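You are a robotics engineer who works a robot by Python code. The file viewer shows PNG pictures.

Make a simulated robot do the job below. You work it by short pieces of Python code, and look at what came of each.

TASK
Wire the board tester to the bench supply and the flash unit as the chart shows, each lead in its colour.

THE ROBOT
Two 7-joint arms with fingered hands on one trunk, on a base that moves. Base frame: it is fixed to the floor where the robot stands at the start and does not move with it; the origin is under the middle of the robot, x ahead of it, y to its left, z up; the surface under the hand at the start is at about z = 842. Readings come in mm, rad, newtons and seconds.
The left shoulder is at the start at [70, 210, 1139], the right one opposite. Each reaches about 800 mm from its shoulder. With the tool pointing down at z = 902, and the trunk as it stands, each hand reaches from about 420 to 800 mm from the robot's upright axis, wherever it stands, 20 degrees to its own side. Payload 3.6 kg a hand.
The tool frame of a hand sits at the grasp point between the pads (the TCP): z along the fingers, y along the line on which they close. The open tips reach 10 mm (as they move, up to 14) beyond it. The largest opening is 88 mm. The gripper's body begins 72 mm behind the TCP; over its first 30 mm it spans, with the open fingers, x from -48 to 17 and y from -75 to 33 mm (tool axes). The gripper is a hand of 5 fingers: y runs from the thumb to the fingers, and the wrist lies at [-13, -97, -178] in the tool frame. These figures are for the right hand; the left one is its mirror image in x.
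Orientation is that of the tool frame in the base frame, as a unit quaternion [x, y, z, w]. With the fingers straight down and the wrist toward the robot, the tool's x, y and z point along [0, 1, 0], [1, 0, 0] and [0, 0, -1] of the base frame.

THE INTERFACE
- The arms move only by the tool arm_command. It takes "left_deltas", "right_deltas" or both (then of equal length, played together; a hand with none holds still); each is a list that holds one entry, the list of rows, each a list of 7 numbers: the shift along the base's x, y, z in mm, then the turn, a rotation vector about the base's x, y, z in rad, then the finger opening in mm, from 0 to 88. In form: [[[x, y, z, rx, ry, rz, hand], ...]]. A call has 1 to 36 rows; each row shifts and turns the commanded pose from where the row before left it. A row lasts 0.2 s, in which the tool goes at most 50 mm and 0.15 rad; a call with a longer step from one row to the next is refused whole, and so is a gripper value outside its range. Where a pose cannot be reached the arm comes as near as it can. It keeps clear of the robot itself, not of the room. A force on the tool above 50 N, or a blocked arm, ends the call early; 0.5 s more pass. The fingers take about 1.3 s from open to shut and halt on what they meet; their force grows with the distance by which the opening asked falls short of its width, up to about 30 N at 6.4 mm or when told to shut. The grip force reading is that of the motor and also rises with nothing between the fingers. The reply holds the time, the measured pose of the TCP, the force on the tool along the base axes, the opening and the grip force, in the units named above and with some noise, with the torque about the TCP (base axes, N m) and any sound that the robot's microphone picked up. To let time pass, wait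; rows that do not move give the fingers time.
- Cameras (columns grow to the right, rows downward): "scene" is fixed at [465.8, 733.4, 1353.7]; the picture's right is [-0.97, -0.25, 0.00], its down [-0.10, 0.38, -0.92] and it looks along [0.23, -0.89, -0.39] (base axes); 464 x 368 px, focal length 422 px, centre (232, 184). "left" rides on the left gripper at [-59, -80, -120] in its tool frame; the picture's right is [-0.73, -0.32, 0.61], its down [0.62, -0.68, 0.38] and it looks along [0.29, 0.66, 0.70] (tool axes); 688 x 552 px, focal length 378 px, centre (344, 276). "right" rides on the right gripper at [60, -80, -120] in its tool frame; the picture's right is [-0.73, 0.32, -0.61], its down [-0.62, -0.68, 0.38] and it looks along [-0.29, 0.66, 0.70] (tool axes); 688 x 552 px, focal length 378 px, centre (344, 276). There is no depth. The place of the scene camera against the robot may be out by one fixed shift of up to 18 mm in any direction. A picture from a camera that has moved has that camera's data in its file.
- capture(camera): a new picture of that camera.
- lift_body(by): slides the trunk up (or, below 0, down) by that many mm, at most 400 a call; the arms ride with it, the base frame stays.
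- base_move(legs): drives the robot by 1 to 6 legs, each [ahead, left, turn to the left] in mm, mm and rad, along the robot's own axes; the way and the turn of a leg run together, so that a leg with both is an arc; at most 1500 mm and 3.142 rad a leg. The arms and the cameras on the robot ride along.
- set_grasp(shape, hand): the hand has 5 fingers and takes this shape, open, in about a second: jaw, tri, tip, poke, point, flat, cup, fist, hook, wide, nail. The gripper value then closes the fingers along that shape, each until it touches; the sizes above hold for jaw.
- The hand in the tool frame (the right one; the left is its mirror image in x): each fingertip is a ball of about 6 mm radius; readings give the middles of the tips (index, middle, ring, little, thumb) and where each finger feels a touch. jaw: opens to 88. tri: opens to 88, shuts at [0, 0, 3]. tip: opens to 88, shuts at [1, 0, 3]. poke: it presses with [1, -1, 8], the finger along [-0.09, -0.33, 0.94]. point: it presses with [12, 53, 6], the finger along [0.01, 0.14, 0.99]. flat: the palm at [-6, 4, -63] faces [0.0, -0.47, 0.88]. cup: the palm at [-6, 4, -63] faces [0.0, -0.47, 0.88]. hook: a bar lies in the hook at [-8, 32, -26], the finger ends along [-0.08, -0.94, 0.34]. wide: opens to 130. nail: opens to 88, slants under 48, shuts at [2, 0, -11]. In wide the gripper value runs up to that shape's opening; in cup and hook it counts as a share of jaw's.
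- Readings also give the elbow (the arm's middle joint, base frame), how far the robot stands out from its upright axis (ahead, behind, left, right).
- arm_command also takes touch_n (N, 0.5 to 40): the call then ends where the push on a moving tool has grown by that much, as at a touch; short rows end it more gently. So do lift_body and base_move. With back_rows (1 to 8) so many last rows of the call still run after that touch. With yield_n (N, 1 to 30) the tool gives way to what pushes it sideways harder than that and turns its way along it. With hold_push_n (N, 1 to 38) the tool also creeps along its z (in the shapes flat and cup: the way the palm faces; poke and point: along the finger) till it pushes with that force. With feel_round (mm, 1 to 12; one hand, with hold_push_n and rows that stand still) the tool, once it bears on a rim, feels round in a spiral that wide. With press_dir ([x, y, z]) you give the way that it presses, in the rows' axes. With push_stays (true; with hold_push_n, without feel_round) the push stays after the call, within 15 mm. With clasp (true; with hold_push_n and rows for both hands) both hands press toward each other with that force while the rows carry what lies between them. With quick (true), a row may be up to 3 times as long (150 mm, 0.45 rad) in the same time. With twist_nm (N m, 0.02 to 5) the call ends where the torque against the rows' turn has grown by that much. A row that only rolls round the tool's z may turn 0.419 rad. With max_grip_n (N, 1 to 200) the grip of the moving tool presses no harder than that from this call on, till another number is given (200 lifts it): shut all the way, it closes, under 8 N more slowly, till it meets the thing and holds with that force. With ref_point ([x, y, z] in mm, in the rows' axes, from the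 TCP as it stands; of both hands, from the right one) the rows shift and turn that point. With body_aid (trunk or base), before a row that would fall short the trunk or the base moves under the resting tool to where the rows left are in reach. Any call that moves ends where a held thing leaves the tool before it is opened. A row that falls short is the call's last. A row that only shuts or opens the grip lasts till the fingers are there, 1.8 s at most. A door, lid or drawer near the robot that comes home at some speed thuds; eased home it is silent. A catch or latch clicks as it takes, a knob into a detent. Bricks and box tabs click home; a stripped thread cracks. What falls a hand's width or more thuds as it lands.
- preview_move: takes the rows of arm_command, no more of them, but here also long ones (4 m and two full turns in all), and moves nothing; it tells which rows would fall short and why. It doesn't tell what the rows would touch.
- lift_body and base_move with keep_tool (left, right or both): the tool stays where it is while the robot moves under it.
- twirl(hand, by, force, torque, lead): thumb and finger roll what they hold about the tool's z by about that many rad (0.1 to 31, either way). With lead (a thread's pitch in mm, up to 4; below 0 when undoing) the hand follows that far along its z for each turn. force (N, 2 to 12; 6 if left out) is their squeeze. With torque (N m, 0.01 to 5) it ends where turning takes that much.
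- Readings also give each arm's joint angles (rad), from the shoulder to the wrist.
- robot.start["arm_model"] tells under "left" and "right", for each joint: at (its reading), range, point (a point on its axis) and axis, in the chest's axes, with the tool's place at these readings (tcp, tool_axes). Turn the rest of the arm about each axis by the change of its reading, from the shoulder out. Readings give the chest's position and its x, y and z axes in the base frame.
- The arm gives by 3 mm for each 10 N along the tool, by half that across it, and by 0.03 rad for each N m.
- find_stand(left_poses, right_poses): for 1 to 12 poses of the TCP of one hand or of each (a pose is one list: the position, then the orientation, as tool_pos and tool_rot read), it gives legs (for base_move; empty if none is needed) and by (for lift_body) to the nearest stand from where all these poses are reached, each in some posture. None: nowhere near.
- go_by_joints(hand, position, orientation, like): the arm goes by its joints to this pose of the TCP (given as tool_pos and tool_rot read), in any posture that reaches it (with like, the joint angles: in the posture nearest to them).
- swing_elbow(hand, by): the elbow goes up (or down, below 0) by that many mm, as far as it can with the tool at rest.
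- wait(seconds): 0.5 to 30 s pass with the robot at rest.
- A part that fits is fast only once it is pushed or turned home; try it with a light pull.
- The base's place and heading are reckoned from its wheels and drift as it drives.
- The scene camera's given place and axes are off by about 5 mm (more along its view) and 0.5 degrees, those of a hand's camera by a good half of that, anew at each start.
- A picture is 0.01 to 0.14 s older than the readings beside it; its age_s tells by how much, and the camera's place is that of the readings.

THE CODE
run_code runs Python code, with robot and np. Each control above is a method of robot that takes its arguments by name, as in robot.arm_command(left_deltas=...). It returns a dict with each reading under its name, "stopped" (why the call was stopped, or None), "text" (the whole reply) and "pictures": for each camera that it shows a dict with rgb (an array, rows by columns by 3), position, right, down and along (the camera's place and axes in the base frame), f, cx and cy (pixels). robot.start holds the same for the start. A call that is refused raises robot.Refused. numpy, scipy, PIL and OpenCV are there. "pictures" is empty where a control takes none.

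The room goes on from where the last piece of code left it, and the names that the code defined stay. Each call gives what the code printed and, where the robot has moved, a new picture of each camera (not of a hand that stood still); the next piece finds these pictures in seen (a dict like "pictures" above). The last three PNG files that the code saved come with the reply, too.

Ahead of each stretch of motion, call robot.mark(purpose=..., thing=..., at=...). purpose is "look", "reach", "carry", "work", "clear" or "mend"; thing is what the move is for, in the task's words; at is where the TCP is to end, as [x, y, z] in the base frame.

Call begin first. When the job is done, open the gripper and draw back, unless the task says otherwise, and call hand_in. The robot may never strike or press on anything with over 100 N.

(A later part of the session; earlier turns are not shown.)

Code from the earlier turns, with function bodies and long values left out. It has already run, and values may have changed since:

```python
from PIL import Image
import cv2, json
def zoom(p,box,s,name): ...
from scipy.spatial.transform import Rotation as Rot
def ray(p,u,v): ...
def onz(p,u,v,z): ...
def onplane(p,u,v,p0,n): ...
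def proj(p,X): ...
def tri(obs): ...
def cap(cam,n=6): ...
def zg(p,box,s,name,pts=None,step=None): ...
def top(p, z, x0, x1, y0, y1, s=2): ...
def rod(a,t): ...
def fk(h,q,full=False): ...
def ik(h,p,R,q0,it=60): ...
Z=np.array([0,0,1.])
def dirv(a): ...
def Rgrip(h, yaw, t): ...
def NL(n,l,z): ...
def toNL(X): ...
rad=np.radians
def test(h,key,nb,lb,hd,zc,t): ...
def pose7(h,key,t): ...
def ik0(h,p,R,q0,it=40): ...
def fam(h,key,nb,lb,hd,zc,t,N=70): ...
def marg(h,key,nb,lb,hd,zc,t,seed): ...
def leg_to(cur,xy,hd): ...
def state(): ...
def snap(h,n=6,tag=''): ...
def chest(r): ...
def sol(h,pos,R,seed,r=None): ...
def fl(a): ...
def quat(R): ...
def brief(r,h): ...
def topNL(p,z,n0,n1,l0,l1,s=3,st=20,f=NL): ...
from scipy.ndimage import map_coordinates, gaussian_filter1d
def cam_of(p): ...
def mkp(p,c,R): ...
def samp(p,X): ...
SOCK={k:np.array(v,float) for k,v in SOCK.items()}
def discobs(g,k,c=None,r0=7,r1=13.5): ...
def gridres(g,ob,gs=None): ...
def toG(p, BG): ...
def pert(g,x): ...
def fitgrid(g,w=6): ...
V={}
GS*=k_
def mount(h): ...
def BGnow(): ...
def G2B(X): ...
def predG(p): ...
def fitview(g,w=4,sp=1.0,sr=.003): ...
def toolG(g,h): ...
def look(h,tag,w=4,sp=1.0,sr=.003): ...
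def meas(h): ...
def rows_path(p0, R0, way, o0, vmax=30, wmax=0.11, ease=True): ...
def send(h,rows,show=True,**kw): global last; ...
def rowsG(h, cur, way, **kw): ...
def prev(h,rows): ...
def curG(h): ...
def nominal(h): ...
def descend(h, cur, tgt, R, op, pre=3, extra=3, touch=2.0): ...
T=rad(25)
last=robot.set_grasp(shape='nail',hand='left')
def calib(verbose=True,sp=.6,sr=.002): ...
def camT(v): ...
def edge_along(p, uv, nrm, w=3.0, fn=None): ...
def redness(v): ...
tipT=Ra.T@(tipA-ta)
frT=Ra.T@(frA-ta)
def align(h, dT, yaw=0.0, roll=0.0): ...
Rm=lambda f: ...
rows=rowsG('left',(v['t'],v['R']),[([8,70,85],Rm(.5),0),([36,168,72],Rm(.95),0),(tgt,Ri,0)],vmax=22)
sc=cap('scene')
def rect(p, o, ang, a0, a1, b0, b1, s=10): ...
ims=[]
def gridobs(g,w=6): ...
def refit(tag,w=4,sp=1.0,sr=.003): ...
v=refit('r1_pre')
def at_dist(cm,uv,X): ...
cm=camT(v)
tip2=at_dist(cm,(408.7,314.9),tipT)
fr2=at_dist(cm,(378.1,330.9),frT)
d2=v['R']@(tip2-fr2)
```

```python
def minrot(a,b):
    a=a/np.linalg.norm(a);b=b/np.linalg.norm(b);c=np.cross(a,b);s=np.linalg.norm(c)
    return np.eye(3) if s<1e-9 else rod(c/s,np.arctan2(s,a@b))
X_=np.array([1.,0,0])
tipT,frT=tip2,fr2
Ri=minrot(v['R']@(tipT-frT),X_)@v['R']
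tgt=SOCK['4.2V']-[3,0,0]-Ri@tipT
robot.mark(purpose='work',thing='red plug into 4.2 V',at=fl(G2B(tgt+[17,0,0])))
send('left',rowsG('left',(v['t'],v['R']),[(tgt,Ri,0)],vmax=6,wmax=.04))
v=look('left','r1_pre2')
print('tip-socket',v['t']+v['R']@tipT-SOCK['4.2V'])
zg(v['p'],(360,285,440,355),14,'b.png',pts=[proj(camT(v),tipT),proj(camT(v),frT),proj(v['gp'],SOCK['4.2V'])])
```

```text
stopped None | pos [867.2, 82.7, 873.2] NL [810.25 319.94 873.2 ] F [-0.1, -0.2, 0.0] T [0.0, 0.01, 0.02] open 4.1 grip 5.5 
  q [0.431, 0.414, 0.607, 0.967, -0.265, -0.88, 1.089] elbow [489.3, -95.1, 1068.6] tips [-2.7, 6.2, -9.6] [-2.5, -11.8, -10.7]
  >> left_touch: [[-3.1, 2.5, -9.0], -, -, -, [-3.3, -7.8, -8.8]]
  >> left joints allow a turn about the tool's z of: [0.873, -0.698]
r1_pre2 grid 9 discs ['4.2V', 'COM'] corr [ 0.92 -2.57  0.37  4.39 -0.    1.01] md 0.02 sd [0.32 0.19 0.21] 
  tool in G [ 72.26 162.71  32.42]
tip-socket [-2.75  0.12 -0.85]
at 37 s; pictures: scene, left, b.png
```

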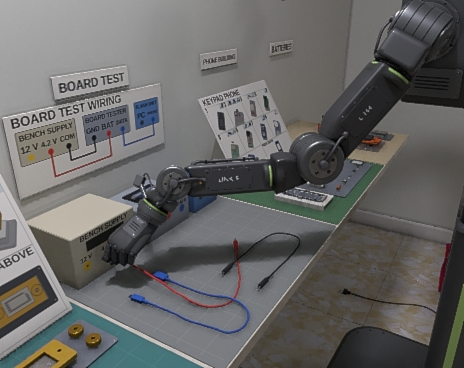

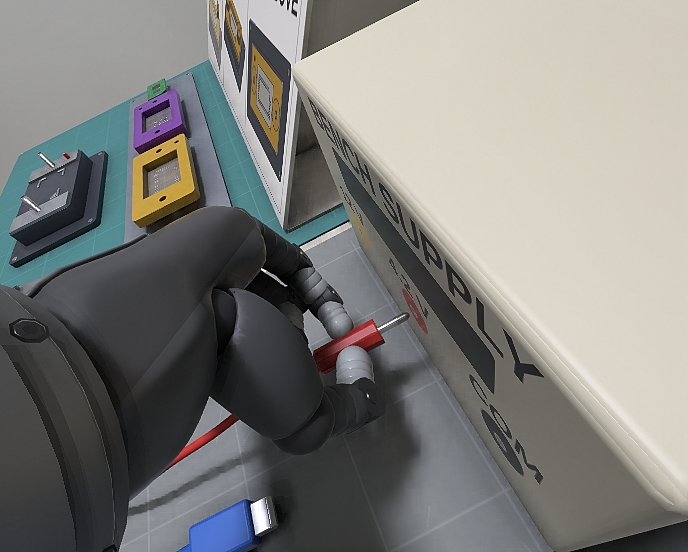

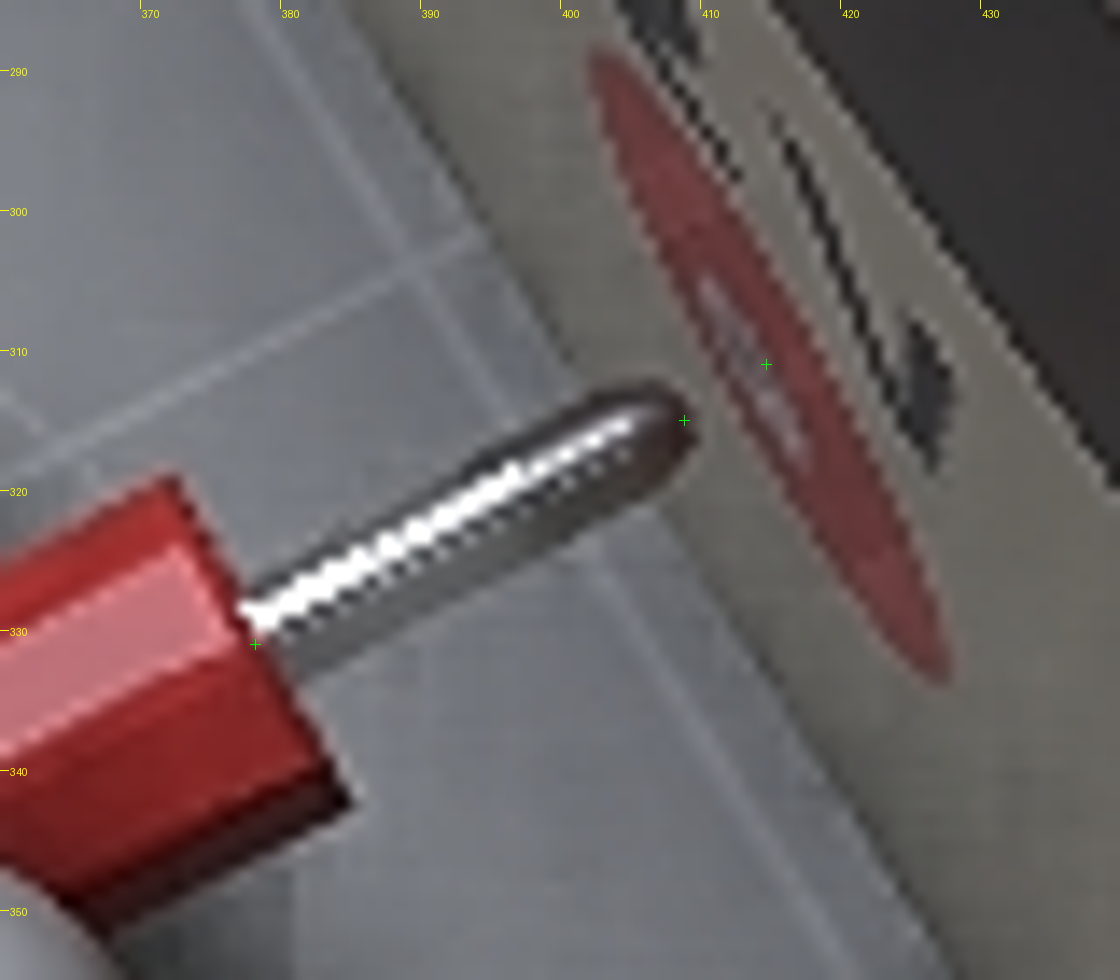

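```python
def rowG(d,op=0,rv=(0,0,0)):
    Rb=BGnow()[1];return fl(np.r_[Rb@np.array(d,float),Rb@np.array(rv,float),op])
def FG(h,key=None):
    k=h+'_mean force' if h+'_mean force' in last else h+'_ft_force'
    return BGnow()[1].T@np.array(last[k])
def show(tag,sock,box=(320,270,440,390),s=9,name='b.png',h='left'):
    v=look(h,tag);v['skip']=True
    print('  tip-socket (as gripped)',v['t']+v['R']@tipT-SOCK[sock],'F in G',FG(h))
    zg(v['p'],box,s,name,pts=[proj(camT(v),tipT),proj(camT(v),frT),proj(v['gp'],SOCK[sock])]);return v
send('left',[rowG([1,-.1,.6])]+[rowG([1.2,0,0])]*8,touch_n=3)
v=show('r1_in1','4.2V')
```

```text
stopped stopped in row 9 (left hand): the force on the tool changed by as much as was asked; the commanded pose now lies on the row's line, as far along as the tool got | pos [874.2, 80.5, 872.4] NL [817.59 319.77 872.4 ] F [-1.5, 0.5, 0.3] T [0.01, -0.04, 0.03] open 4.5 grip 8.2 
  q [0.461, 0.421, 0.599, 0.92, -0.281, -0.86, 1.101] elbow [502.0, -95.0, 1075.9] tips [-2.7, 6.2, -9.6] [-3.0, -10.9, -12.6]
  >> left_touch: [[-2.0, 3.1, -8.9], -, -, -, [-2.1, -6.5, -9.4]]
  >> left joints allow a turn about the tool's z of: [0.873, -0.698]
  >> stopped in row 9 (left hand): the force on the tool changed by as much as was asked; the commanded pose now lies on the row's line, as far along as the tool got
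r1_in1 grid 8 discs [] corr [ 0.82 -1.2   0.92  0.99 -1.1  -0.17] md 0.03 sd [0.56 0.42 0.51] 
  tool in G [ 79.5  162.56  32.23]
  tip-socket (as gripped) [ 4.47  0.03 -0.96] F in G [-1.58  0.04  0.3 ]
at 39 s; pictures: scene, left, b.png
```

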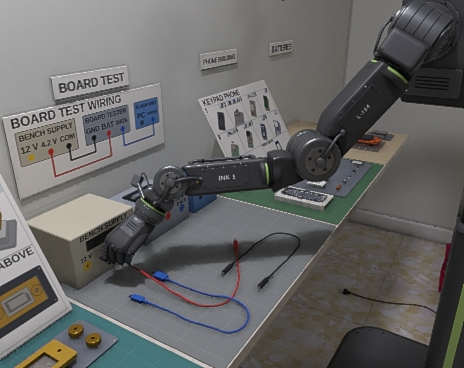

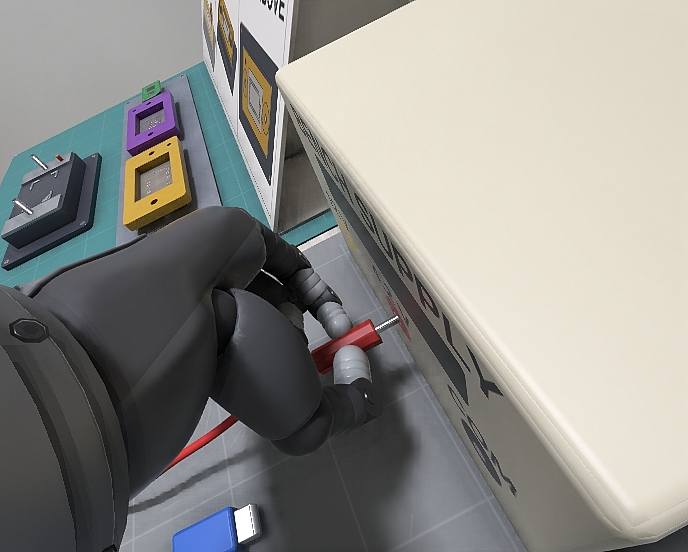

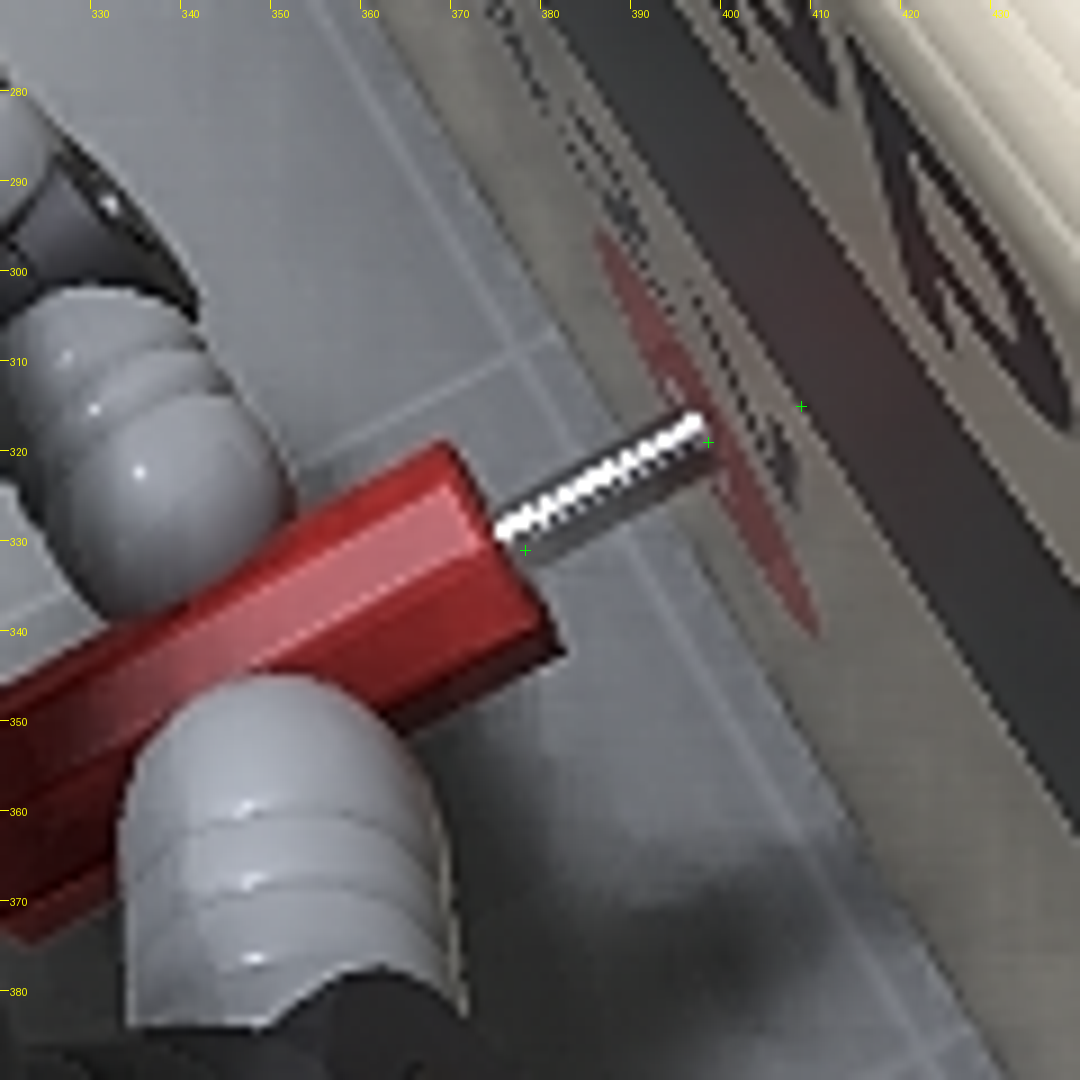

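```python
send('left',[rowG([1.2,0,.3])]*2+[rowG([1.3,0,0])]*9,touch_n=10,max_grip_n=18)
v=show('r1_in2','4.2V')
```

```text
stopped stopped in row 11 (left hand): the force on the tool changed by as much as was asked; the commanded pose now lies on the row's line, as far along as the tool got | pos [881.4, 76.7, 875.2] NL [825.56 318.12 875.2 ] F [-5.5, 1.9, 0.7] T [-0.01, -0.03, 0.0] open 3.8 grip 18.0 
  q [0.497, 0.429, 0.585, 0.873, -0.302, -0.848, 1.117] elbow [508.1, -97.7, 1079.0] tips [-2.7, 6.2, -9.6] [-1.1, -10.5, -12.1]
  >> left_touch: [[-3.0, 2.2, -7.8], -, -, -, [-1.0, -7.0, -8.9]]
  >> left joints allow a turn about the tool's z of: [0.873, -0.524]
  >> stopped in row 11 (left hand): the force on the tool changed by as much as was asked; the commanded pose now lies on the row's line, as far along as the tool got
r1_in2 grid 6 discs [] corr [ 0.38 -0.74  0.3  -0.6  -0.15 -1.07] md 0.01 sd [0.52 0.48 0.65] 
  tool in G [ 87.66 162.1   33.56]
  tip-socket (as gripped) [12.63 -0.45  0.35] F in G [-5.82  0.2   0.7 ]
at 42 s; pictures: scene, left, b.png
```

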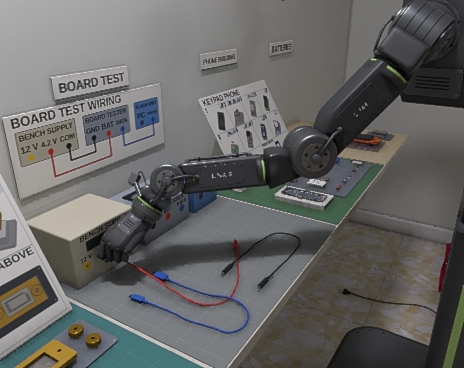

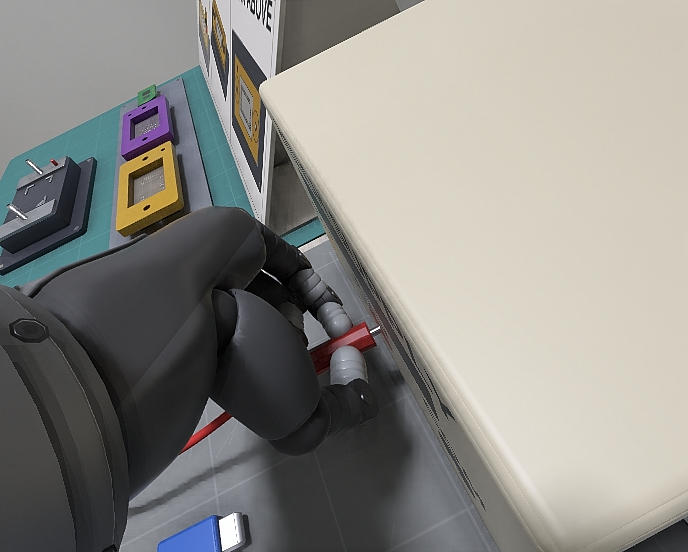

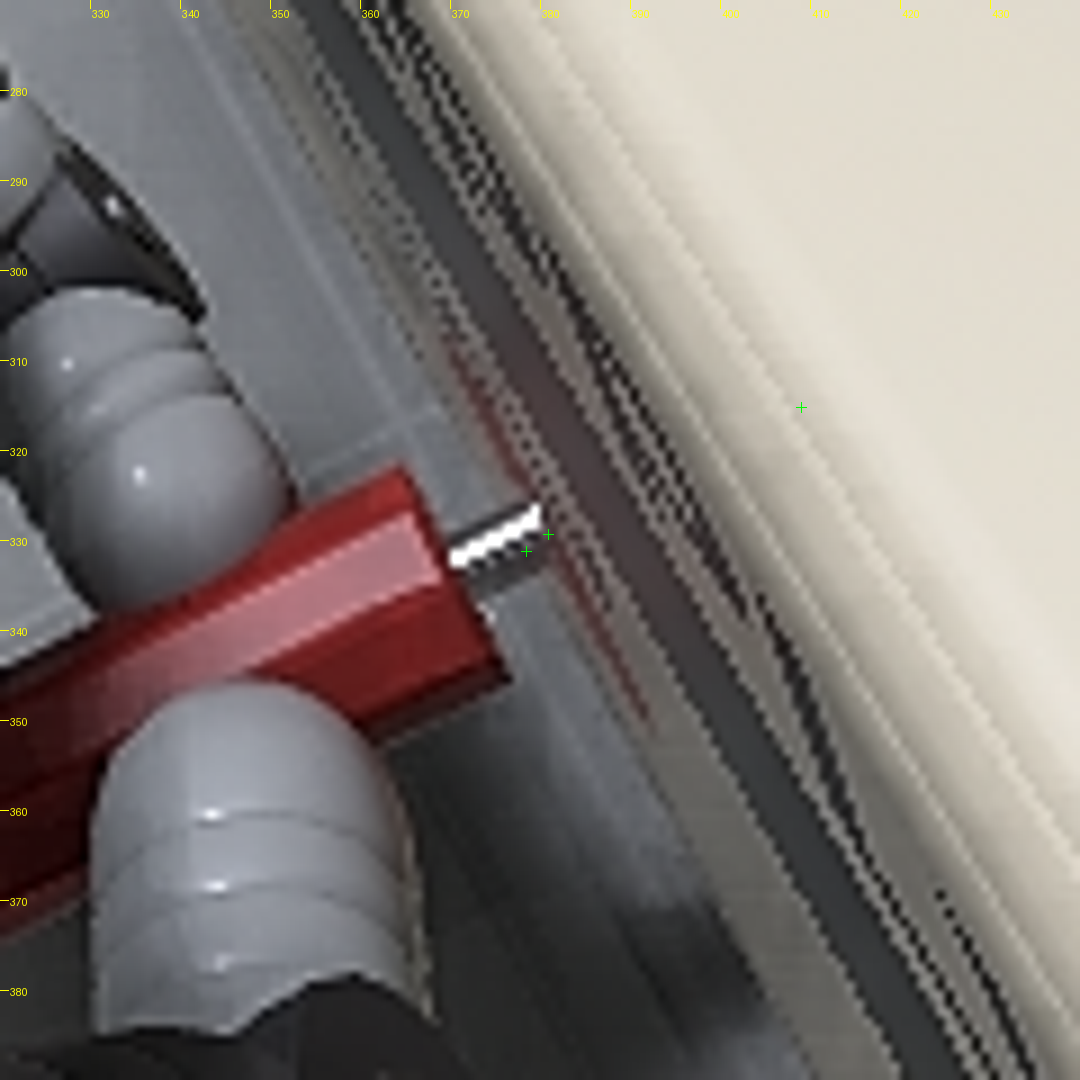

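```python
send('left',[rowG([1.2,0,0])]*10,touch_n=12,max_grip_n=26)
v=show('r1_in3','4.2V')
```

```text
stopped stopped in row 10 (left hand): the force on the tool changed by as much as was asked; the commanded pose now lies on the row's line, as far along as the tool got | pos [886.3, 77.3, 875.4] NL [830.1  320.05 875.4 ] F [-8.1, 1.1, 2.2] T [-0.02, -0.03, 0.02] open 2.9 grip 25.6 
  q [0.52, 0.435, 0.578, 0.836, -0.316, -0.834, 1.126] elbow [512.2, -98.4, 1086.2] tips [-2.7, 6.2, -9.6] [-1.1, -10.5, -12.1]
  >> left_touch: [[-2.7, 3.3, -7.9], -, -, -, [-2.1, -6.6, -9.0]]
  >> left joints allow a turn about the tool's z of: [0.873, -0.524]
  >> heard: snap
  >> stopped in row 10 (left hand): the force on the tool changed by as much as was asked; the commanded pose now lies on the row's line, as far along as the tool got
r1_in3 grid 7 discs [] corr [ 1.77 -0.19  0.25  0.07 -1.9   0.36] md 0.02 sd [0.68 0.45 0.54] 
  tool in G [ 92.26 162.03  33.68]
  tip-socket (as gripped) [17.24 -0.52  0.45] F in G [-8.06 -1.33  2.2 ]
at 45 s; pictures: scene, left, b.png
```

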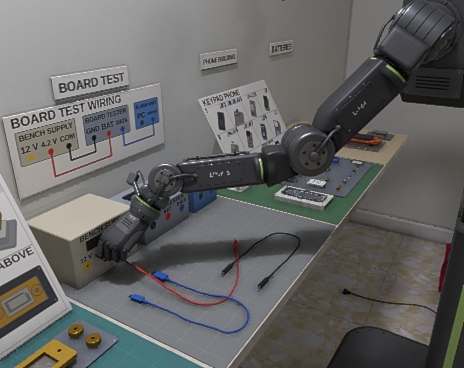

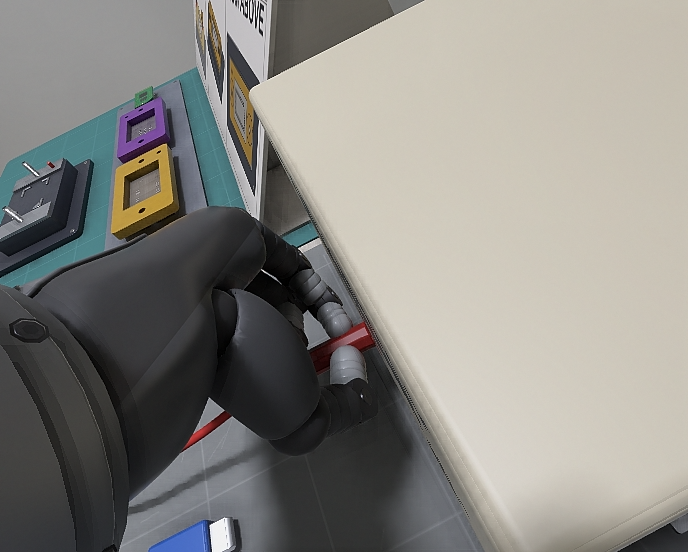

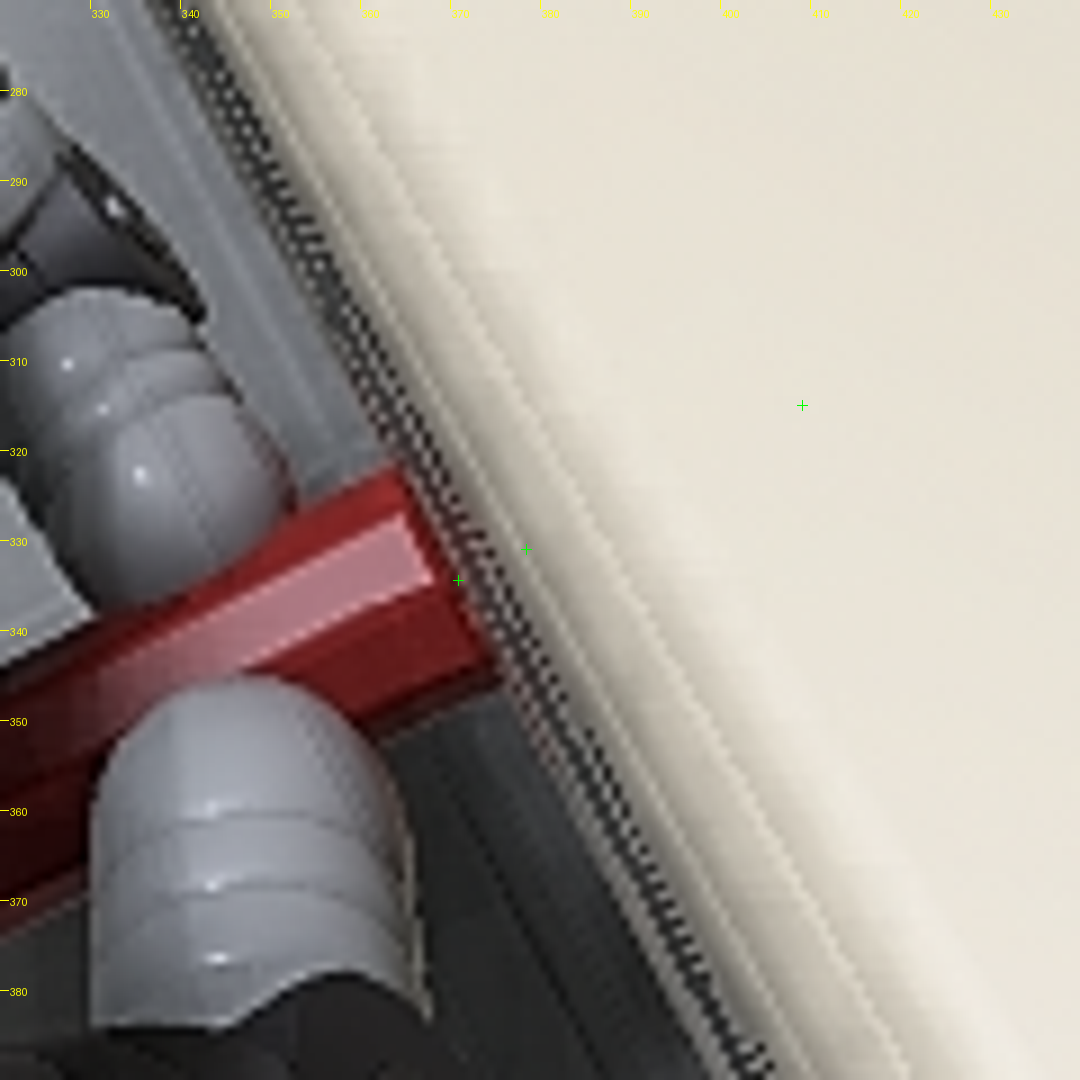

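```python
topNL(V['R0']['g'],5,-130,-40,-100,10,s=9,st=10,f=None).save('a.png')
sc=cap('scene');gS=mkp(sc,*cam_of(V['S']['g']))
topNL(gS,5,-130,-40,-100,10,s=9,st=10,f=None).save('b.png')
cm=camT(V['r1_down2'])
print('thumb knuckle',onplane(cm,372,417,[-10,0,0],X_))
```

```text
thumb knuckle [-10.   -39.58 -27.1 ]
at 45 s; pictures: a.png, b.png
```

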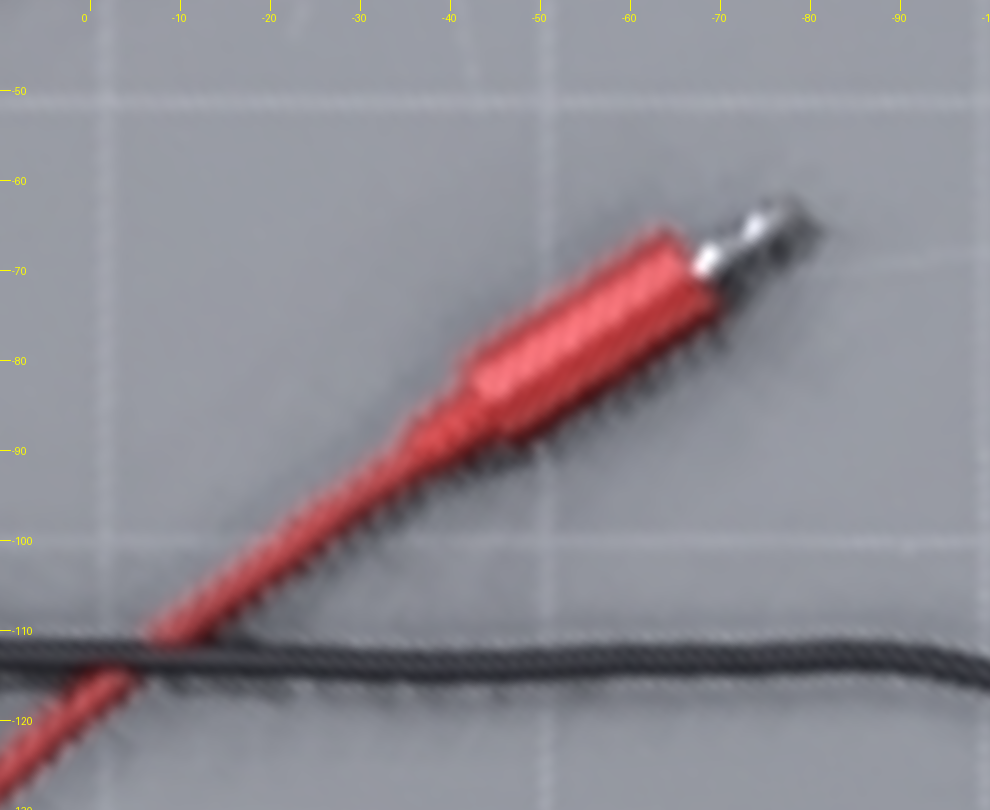

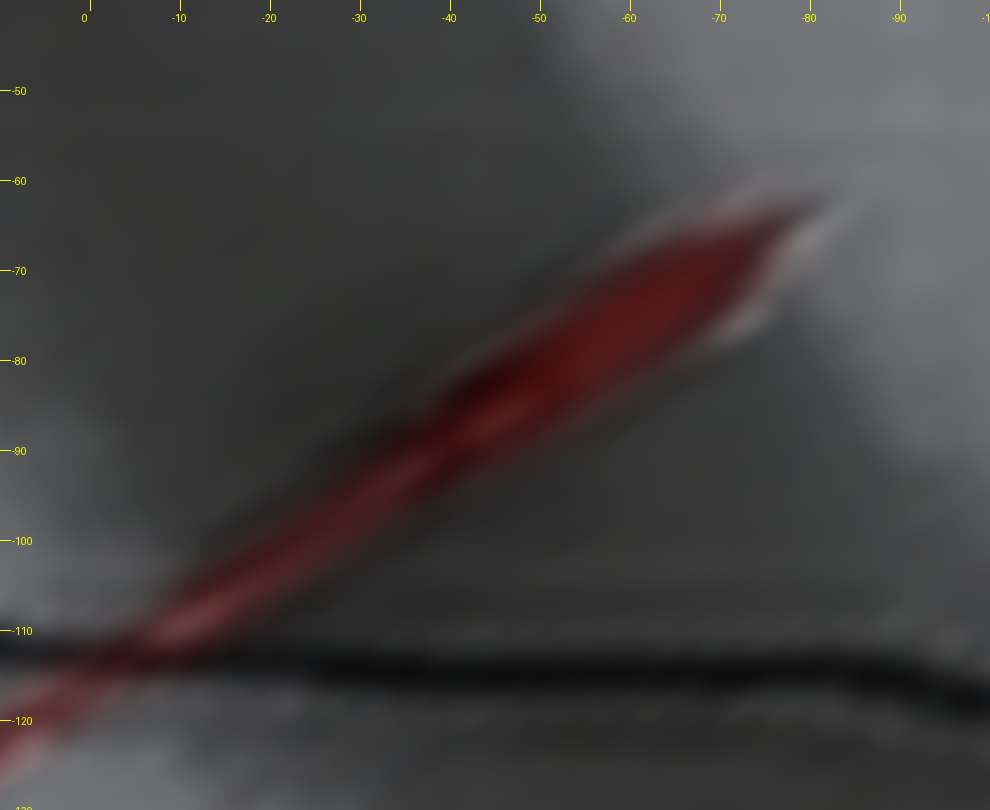

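```python
def Rslerp(Ra,Rb,f): return Rot.from_rotvec(Rot.from_matrix(Rb@Ra.T).as_rotvec()*f).as_matrix()@Ra
yaw=rad(-57.5);front=np.array([-70.2,-66.7,5]);pin=front-dirv(yaw)*16;pin[2]=7.5
Rg=Rgrip('left',yaw,T);tg=pin-Rg@np.array([-1,0,-11.])
robot.mark(purpose='clear',thing='red plug in 4.2 V',at=fl(G2B(v['t']+[-25,0,40])))
send('left',[rowG([-1.5,0,0],0),rowG([0,0,0],16),rowG([0,0,0],24),rowG([0,0,0],24)],show=False)
brief(last,'left')
t0_,R0_=v['t']-[1.5,0,0],v['R']
robot.mark(purpose='reach',thing='red lead, second plug',at=fl(G2B(tg)))
rows=rowsG('left',(t0_,R0_),[(t0_+[-12,0,26],R0_,24),([20,110,85],Rslerp(R0_,Rg,.3),24),([-60,-20,60],Rslerp(R0_,Rg,.9),24),(tg+Z*24,Rg,24)],vmax=28)
r=prev('left',rows)
if r['text'].startswith('every row'):
    send('left',rows)
    v=look('left','r2_near')
    topNL(v['gp'],5,-115,-45,-100,-20,s=12,st=10,f=None).save('a.png')
    sc=cap('scene');zg(sc,(80,200,280,340),6,'c.png')
```

```text
stopped None | pos [886.3, 77.0, 875.1] NL [830.19 319.76 875.1 ] F [-0.5, 0.7, 0.7] T [0.0, 0.02, -0.02] open 23.1 grip 0.0 
  q [0.513, 0.431, 0.579, 0.85, -0.312, -0.841, 1.122] elbow [507.7, -97.9, 1086.8] tips [-2.5, 18.2, -9.8] [-0.7, -17.4, -12.3]
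  >> left_mean force: [-0.15, -0.25, 0.21]
  >> right_mean force: [0.09, -0.09, 0.11]
  >> left joints allow a turn about the tool's z of: [0.873, -0.524]
preview: every row is in reach
left fingertips at the last pose, as now bent (base frame): [[678.0, -76.0, 872.0], [652.0, -62.0, 895.0], [645.0, -48.0, 895.0], [641.0, -37.0, 896.0], [643.0, -84.0, 873.0]]
stopped None | pos [661.6, -82.0, 861.5] NL [658.39 104.69 861.5 ] F [0.2, 0.8, 0.5] T [0.01, 0.0, 0.02] open 23.2 grip 0.0 
  q [-0.398, 0.201, 0.593, 1.874, 0.721, -0.937, 0.161] elbow [255.0, -78.4, 1023.1] tips [-2.5, 18.2, -9.8] [-0.7, -17.4, -12.3]
  >> left joints allow a turn about the tool's z of: [3.142, -0.698]
r2_near grid 124 discs ['12V', '4.2V', 'COM', 'GND', 'BAT', 'DATA', 'PC'] corr [-0.23 -0.5  -0.25  1.75 -3.01 -0.33] md 0.10 sd [0.06 0.04 0.07] 
  tool in G [-77.8  -56.04  20.59]
at 51 s; pictures: scene, left, a.png, c.png
```

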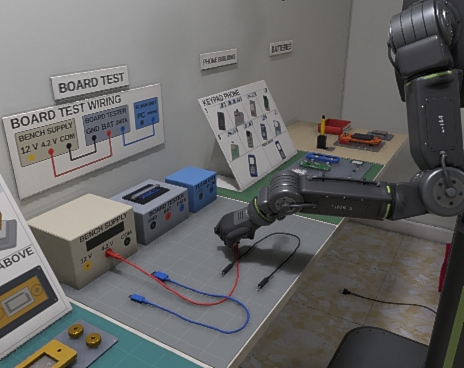

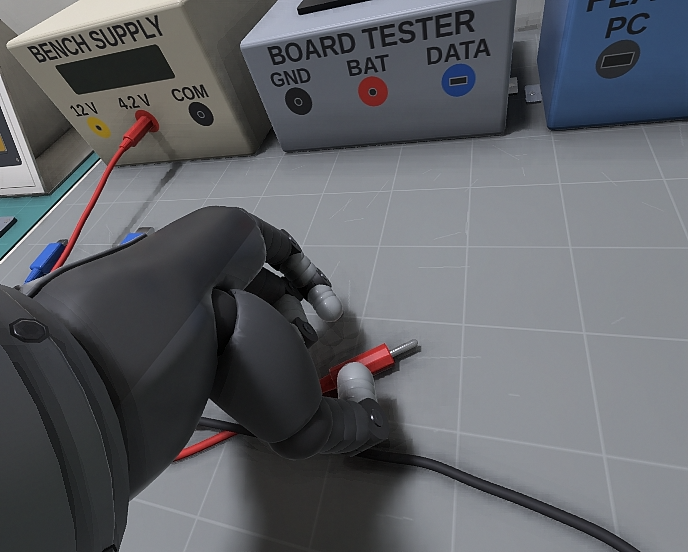

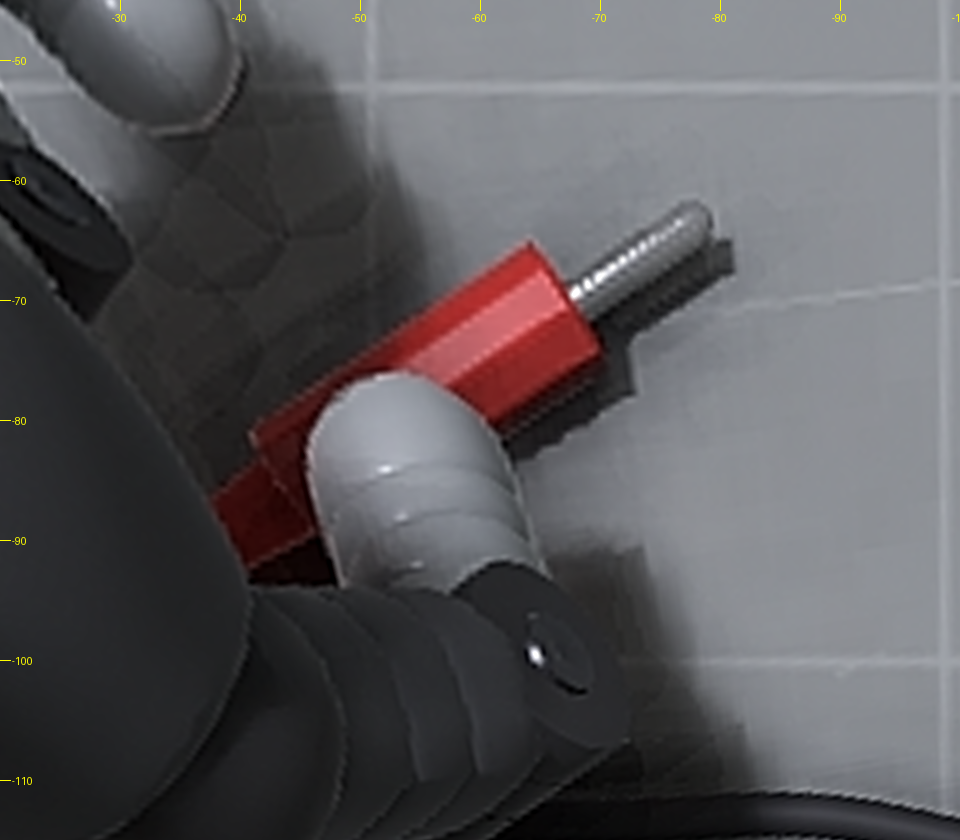

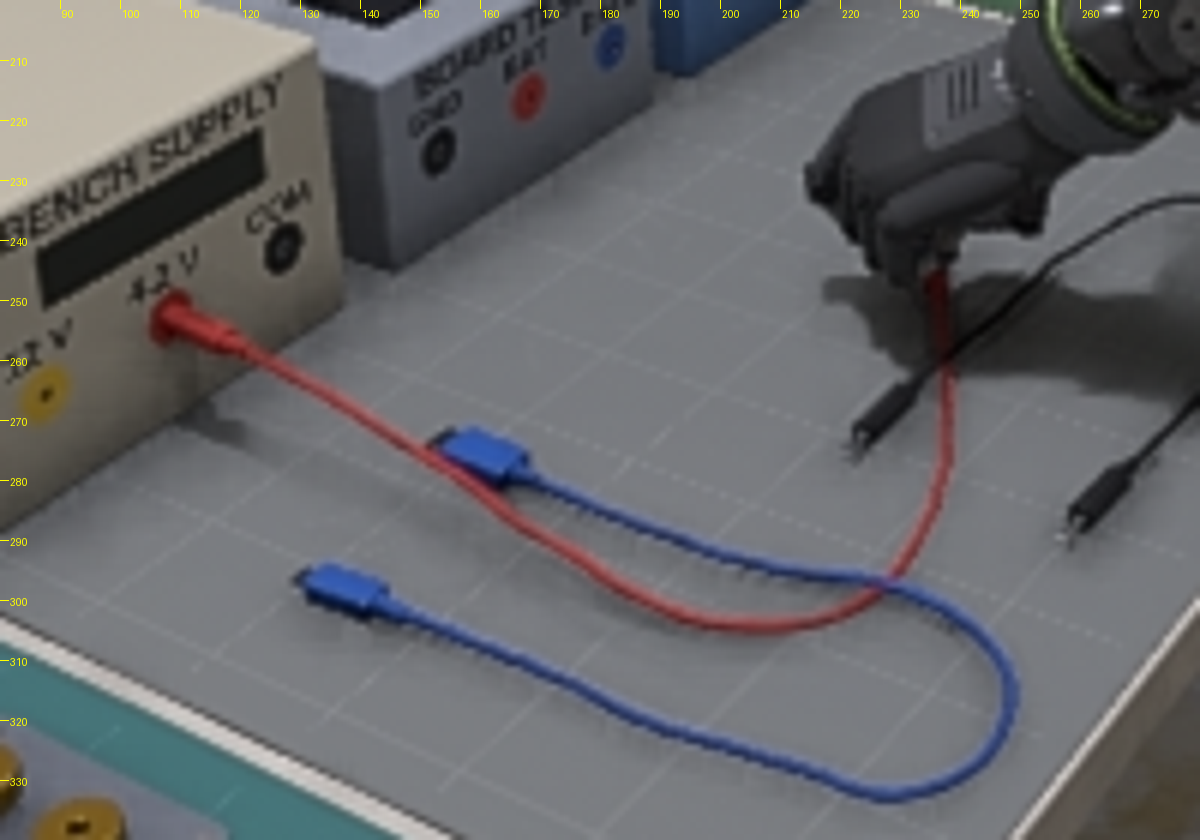

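```python
def pick(h,v,tg,Rg,op,tag,g1=5,g2=12,box=(280,270,430,410)):
    descend(h,(v['t'],v['R']),tg,Rg,op,pre=3,extra=3,touch=2.5)
    send(h,[[0,0,0,0,0,0,op]]*2,hold_push_n=3,press_dir=[0,0,-1])
    send(h,[[0,0,0,0,0,0,0]]*2,hold_push_n=3,press_dir=[0,0,-1],max_grip_n=g1)
    send(h,[[0,0,0,0,0,0,0]]*2,hold_push_n=3,press_dir=[0,0,-1],max_grip_n=g2)
    va=look(h,tag);va['skip']=True
    zg(va['p'],box,6,'a.png');return va
yaw=rad(-56.7);front=np.array([-70.2,-67.5,5]);pin=front-dirv(yaw)*16;pin[2]=7.5
Rg=Rgrip('left',yaw,T);tg=pin-Rg@np.array([-1,0,-11.])
va=pick('left',v,tg,Rg,24,'r2_grip')
tp=np.array(last['left_fingertips'])
if abs(tp[0,1]-tp[4,1])>16:
    robot.mark(purpose='carry',thing='red lead, second plug to BAT',at=fl(G2B(SOCK['BAT']-[20,0,0])))
    send('left',[[0,0,4,0,0,0,0],[0,0,6,0,0,0,0],[0,0,5,0,0,0,0]],max_grip_n=15)
    v=look('left','r2_lift')
    zg(v['p'],(280,270,430,410),6,'b.png')
```

```text
stopped stopped in row 12 (left hand): the force on the tool changed by as much as was asked; the commanded pose now lies on the row's line, as far along as the tool got | pos [661.8, -83.9, 838.3] NL [659.11 102.92 838.3 ] F [0.4, -0.8, 1.8] T [-0.01, 0.01, 0.0] open 24.1 grip 0.0 
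  q [-0.41, 0.236, 0.529, 1.806, 0.705, -0.843, 0.194] elbow [254.5, -72.5, 1031.8] tips [-1.8, 18.1, -11.3] [-0.7, -17.4, -12.3]
  >> left_touch: [[2.1, 14.0, -5.6], -, -, -, [2.6, -20.8, -5.0]]
  >> left joints allow a turn about the tool's z of: [2.967, -0.873]
  >> stopped in row 12 (left hand): the force on the tool changed by as much as was asked; the commanded pose now lies on the row's line, as far along as the tool got
stopped None | pos [661.7, -83.9, 838.4] NL [659.01 102.89 838.4 ] F [1.2, 0.8, 1.2] T [-0.04, 0.0, 0.0] open 24.4 grip 0.0 
  q [-0.41, 0.236, 0.529, 1.806, 0.705, -0.843, 0.194] elbow [254.5, -72.5, 1031.8] tips [-1.8, 18.1, -11.3] [-1.9, -19.1, -10.5]
  >> left_mean force: [-0.01, 0.2, 1.91]
  >> left_touch: [[1.8, 14.2, -5.6], -, -, -, [0.7, -16.3, -5.4]]
  >> right_mean force: [0.16, 0.1, -0.21]
  >> left joints allow a turn about the tool's z of: [2.967, -0.873]
stopped None | pos [661.3, -83.6, 837.8] NL [658.55 103.07 837.8 ] F [0.9, -1.4, 3.1] T [0.0, 0.0, 0.02] open 6.6 grip 3.5 
  q [-0.412, 0.236, 0.529, 1.805, 0.709, -0.84, 0.19] elbow [254.5, -72.5, 1031.8] tips [-2.7, 7.3, -10.9] [-1.7, -13.4, -11.6]
  >> left_mean force: [0.02, -0.5, 2.04]
  >> left_touch: [[-1.9, 4.8, -9.6], -, -, -, [-1.6, -8.1, -9.6]]
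  >> right_mean force: [-0.37, -0.07, 0.12]
  >> left joints allow a turn about the tool's z of: [2.967, -0.873]
stopped None | pos [661.6, -84.6, 837.5] NL [659.11 102.19 837.5 ] F [0.3, -0.2, 1.0] T [-0.02, 0.03, -0.03] open 6.7 grip 5.7 
  q [-0.41, 0.236, 0.529, 1.803, 0.709, -0.84, 0.19] elbow [254.5, -72.5, 1031.8] tips [-2.8, 7.0, -10.7] [-2.7, -12.9, -12.5]
  >> left_mean force: [0.35, -0.47, 1.71]
  >> left_touch: [[-1.5, 3.0, -9.6], -, -, -, [-1.9, -7.1, -10.7]]
  >> right_mean force: [-0.07, 0.38, -0.31]
  >> left joints allow a turn about the tool's z of: [2.967, -0.873]
r2_grip grid 118 discs ['12V', '4.2V', 'COM', 'GND', 'BAT', 'DATA'] corr [-1.   -0.41 -0.21  1.07 -1.39  0.29] md 0.08 sd [0.06 0.04 0.08] 
  tool in G [-76.42 -57.29  -3.66]
stopped None | pos [661.6, -84.6, 852.6] NL [659.11 102.19 852.6 ] F [0.3, 0.4, 0.4] T [-0.02, 0.02, -0.02] open 5.5 grip 6.6 
  q [-0.419, 0.239, 0.541, 1.854, 0.698, -0.88, 0.222] elbow [254.5, -69.6, 1028.8] tips [-3.0, 6.6, -9.7] [-2.8, -11.4, -11.6]
  >> left_touch: [[-3.6, 3.4, -10.1], -, -, -, [-3.3, -7.2, -11.1]]
  >> left joints allow a turn about the tool's z of: [3.142, -0.873]
r2_lift grid 118 discs ['12V', '4.2V', 'COM', 'GND', 'BAT', 'DATA', 'PC'] corr [-0.8  -1.08  0.45  2.76 -3.03 -0.04] md 0.09 sd [0.06 0.04 0.08] 
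  tool in G [-76.21 -57.51  10.71]
at 58 s; pictures: scene, left, a.png, b.png
```

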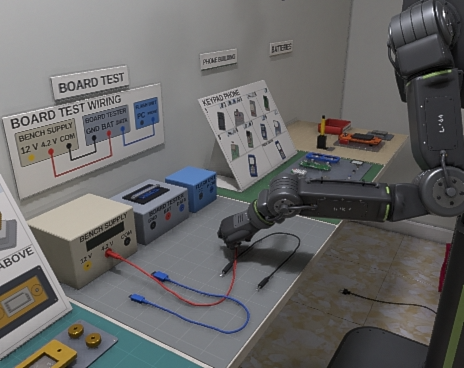

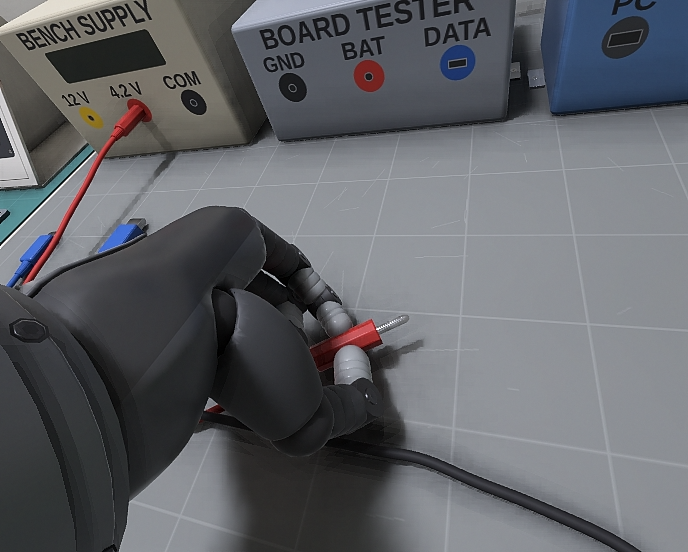

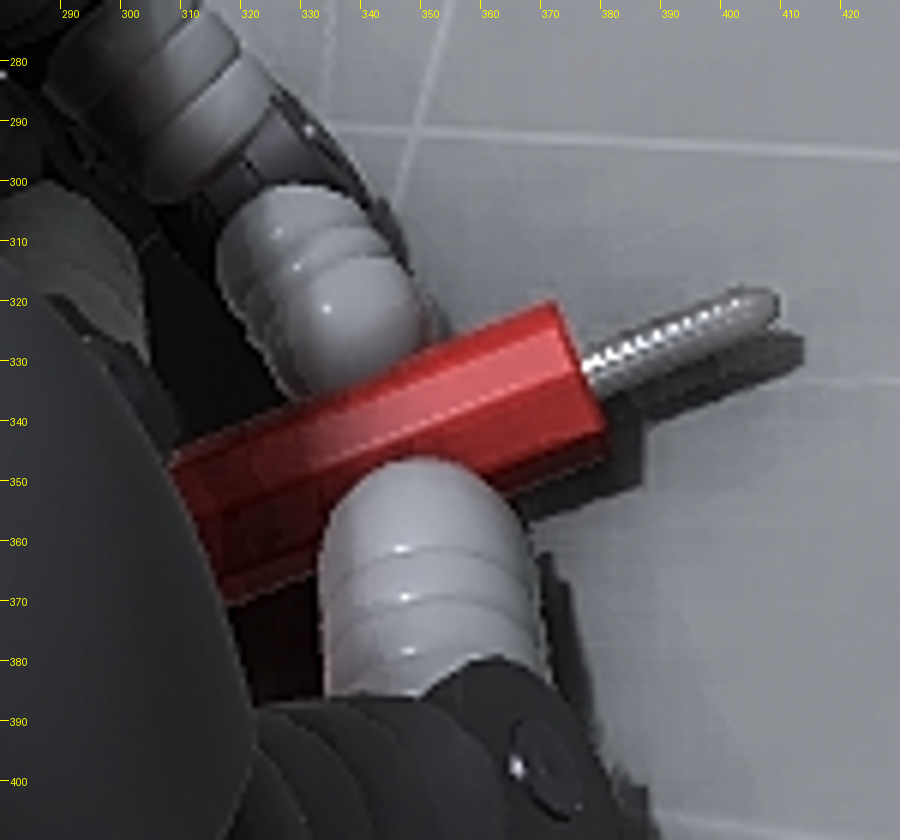

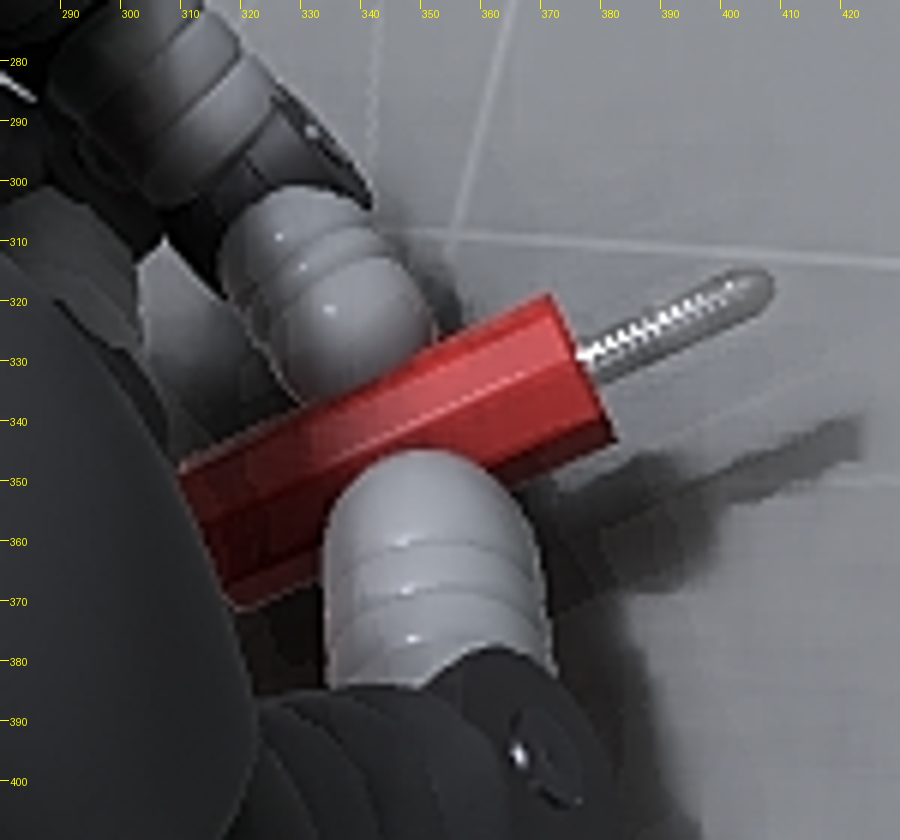

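```python
ga=va['gp']
tipA=onz(ga,280+780/6,270+301/6,4.9);frA=onz(ga,280+586/6,270+381/6,4.9)
ta,Ra=toolG(ga,'left');tip0=Ra.T@(tipA-ta);fr0=Ra.T@(frA-ta);print(tip0,fr0)
cm=camT(v);tipT=at_dist(cm,(280+775/6,270+282/6),tip0);frT=at_dist(cm,(280+585/6,270+369/6),fr0);print(tipT,frT)
Ri=align('left',tipT-frT)
tgt=SOCK['BAT']-[14,0,0]-Ri@tipT
rows=rowsG('left',(v['t'],v['R']),[([-20,-55,26],Rslerp(v['R'],Ri,.55),0),(tgt,Ri,0)],vmax=18,wmax=.1)
r=prev('left',rows)
if r['text'].startswith('every row'):
    send('left',rows)
    v=look('left','r2_pre')
    print('tip-socket',v['t']+v['R']@tipT-SOCK['BAT'])
    zg(v['p'],(360,285,450,355),13,'b.png',pts=[proj(camT(v),tipT),proj(camT(v),frT),proj(v['gp'],SOCK['BAT'])])
    sc=cap('scene');zg(sc,(100,200,320,340),6,'c.png')
```

```text
[-26.51  -2.8    2.8 ] [-13.74  -2.29  -3.06]
[-27.02  -1.72   2.27] [-14.16  -1.66  -3.31]
preview: every row is in reach
left fingertips at the last pose, as now bent (base frame): [[801.0, -95.0, 884.0], [775.0, -96.0, 917.0], [760.0, -94.0, 916.0], [749.0, -92.0, 915.0], [795.0, -113.0, 886.0]]
stopped None | pos [800.7, -101.1, 873.8] NL [797.33 124.91 873.8 ] F [0.4, -0.8, 0.6] T [-0.01, 0.02, -0.05] open 4.1 grip 6.7 
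  q [0.124, 0.188, 0.227, 1.573, -0.426, -1.262, 1.564] elbow [401.2, -144.0, 1020.6] tips [-2.9, 5.8, -10.2] [-1.9, -11.6, -10.7]
  >> left_touch: [[-3.2, 1.7, -9.1], -, -, -, [-2.1, -8.5, -10.3]]
  >> left joints allow a turn about the tool's z of: [6.283, -2.793]
r2_pre grid 58 discs ['GND', 'BAT', 'DATA'] corr [-0.57 -1.22  0.12  3.84 -3.49 -2.11] md 0.09 sd [0.1  0.06 0.12] 
  tool in G [ 62.32 -32.85  33.25]
tip-socket [-13.27   0.06   0.24]
at 62 s; pictures: scene, left, b.png, c.png
```

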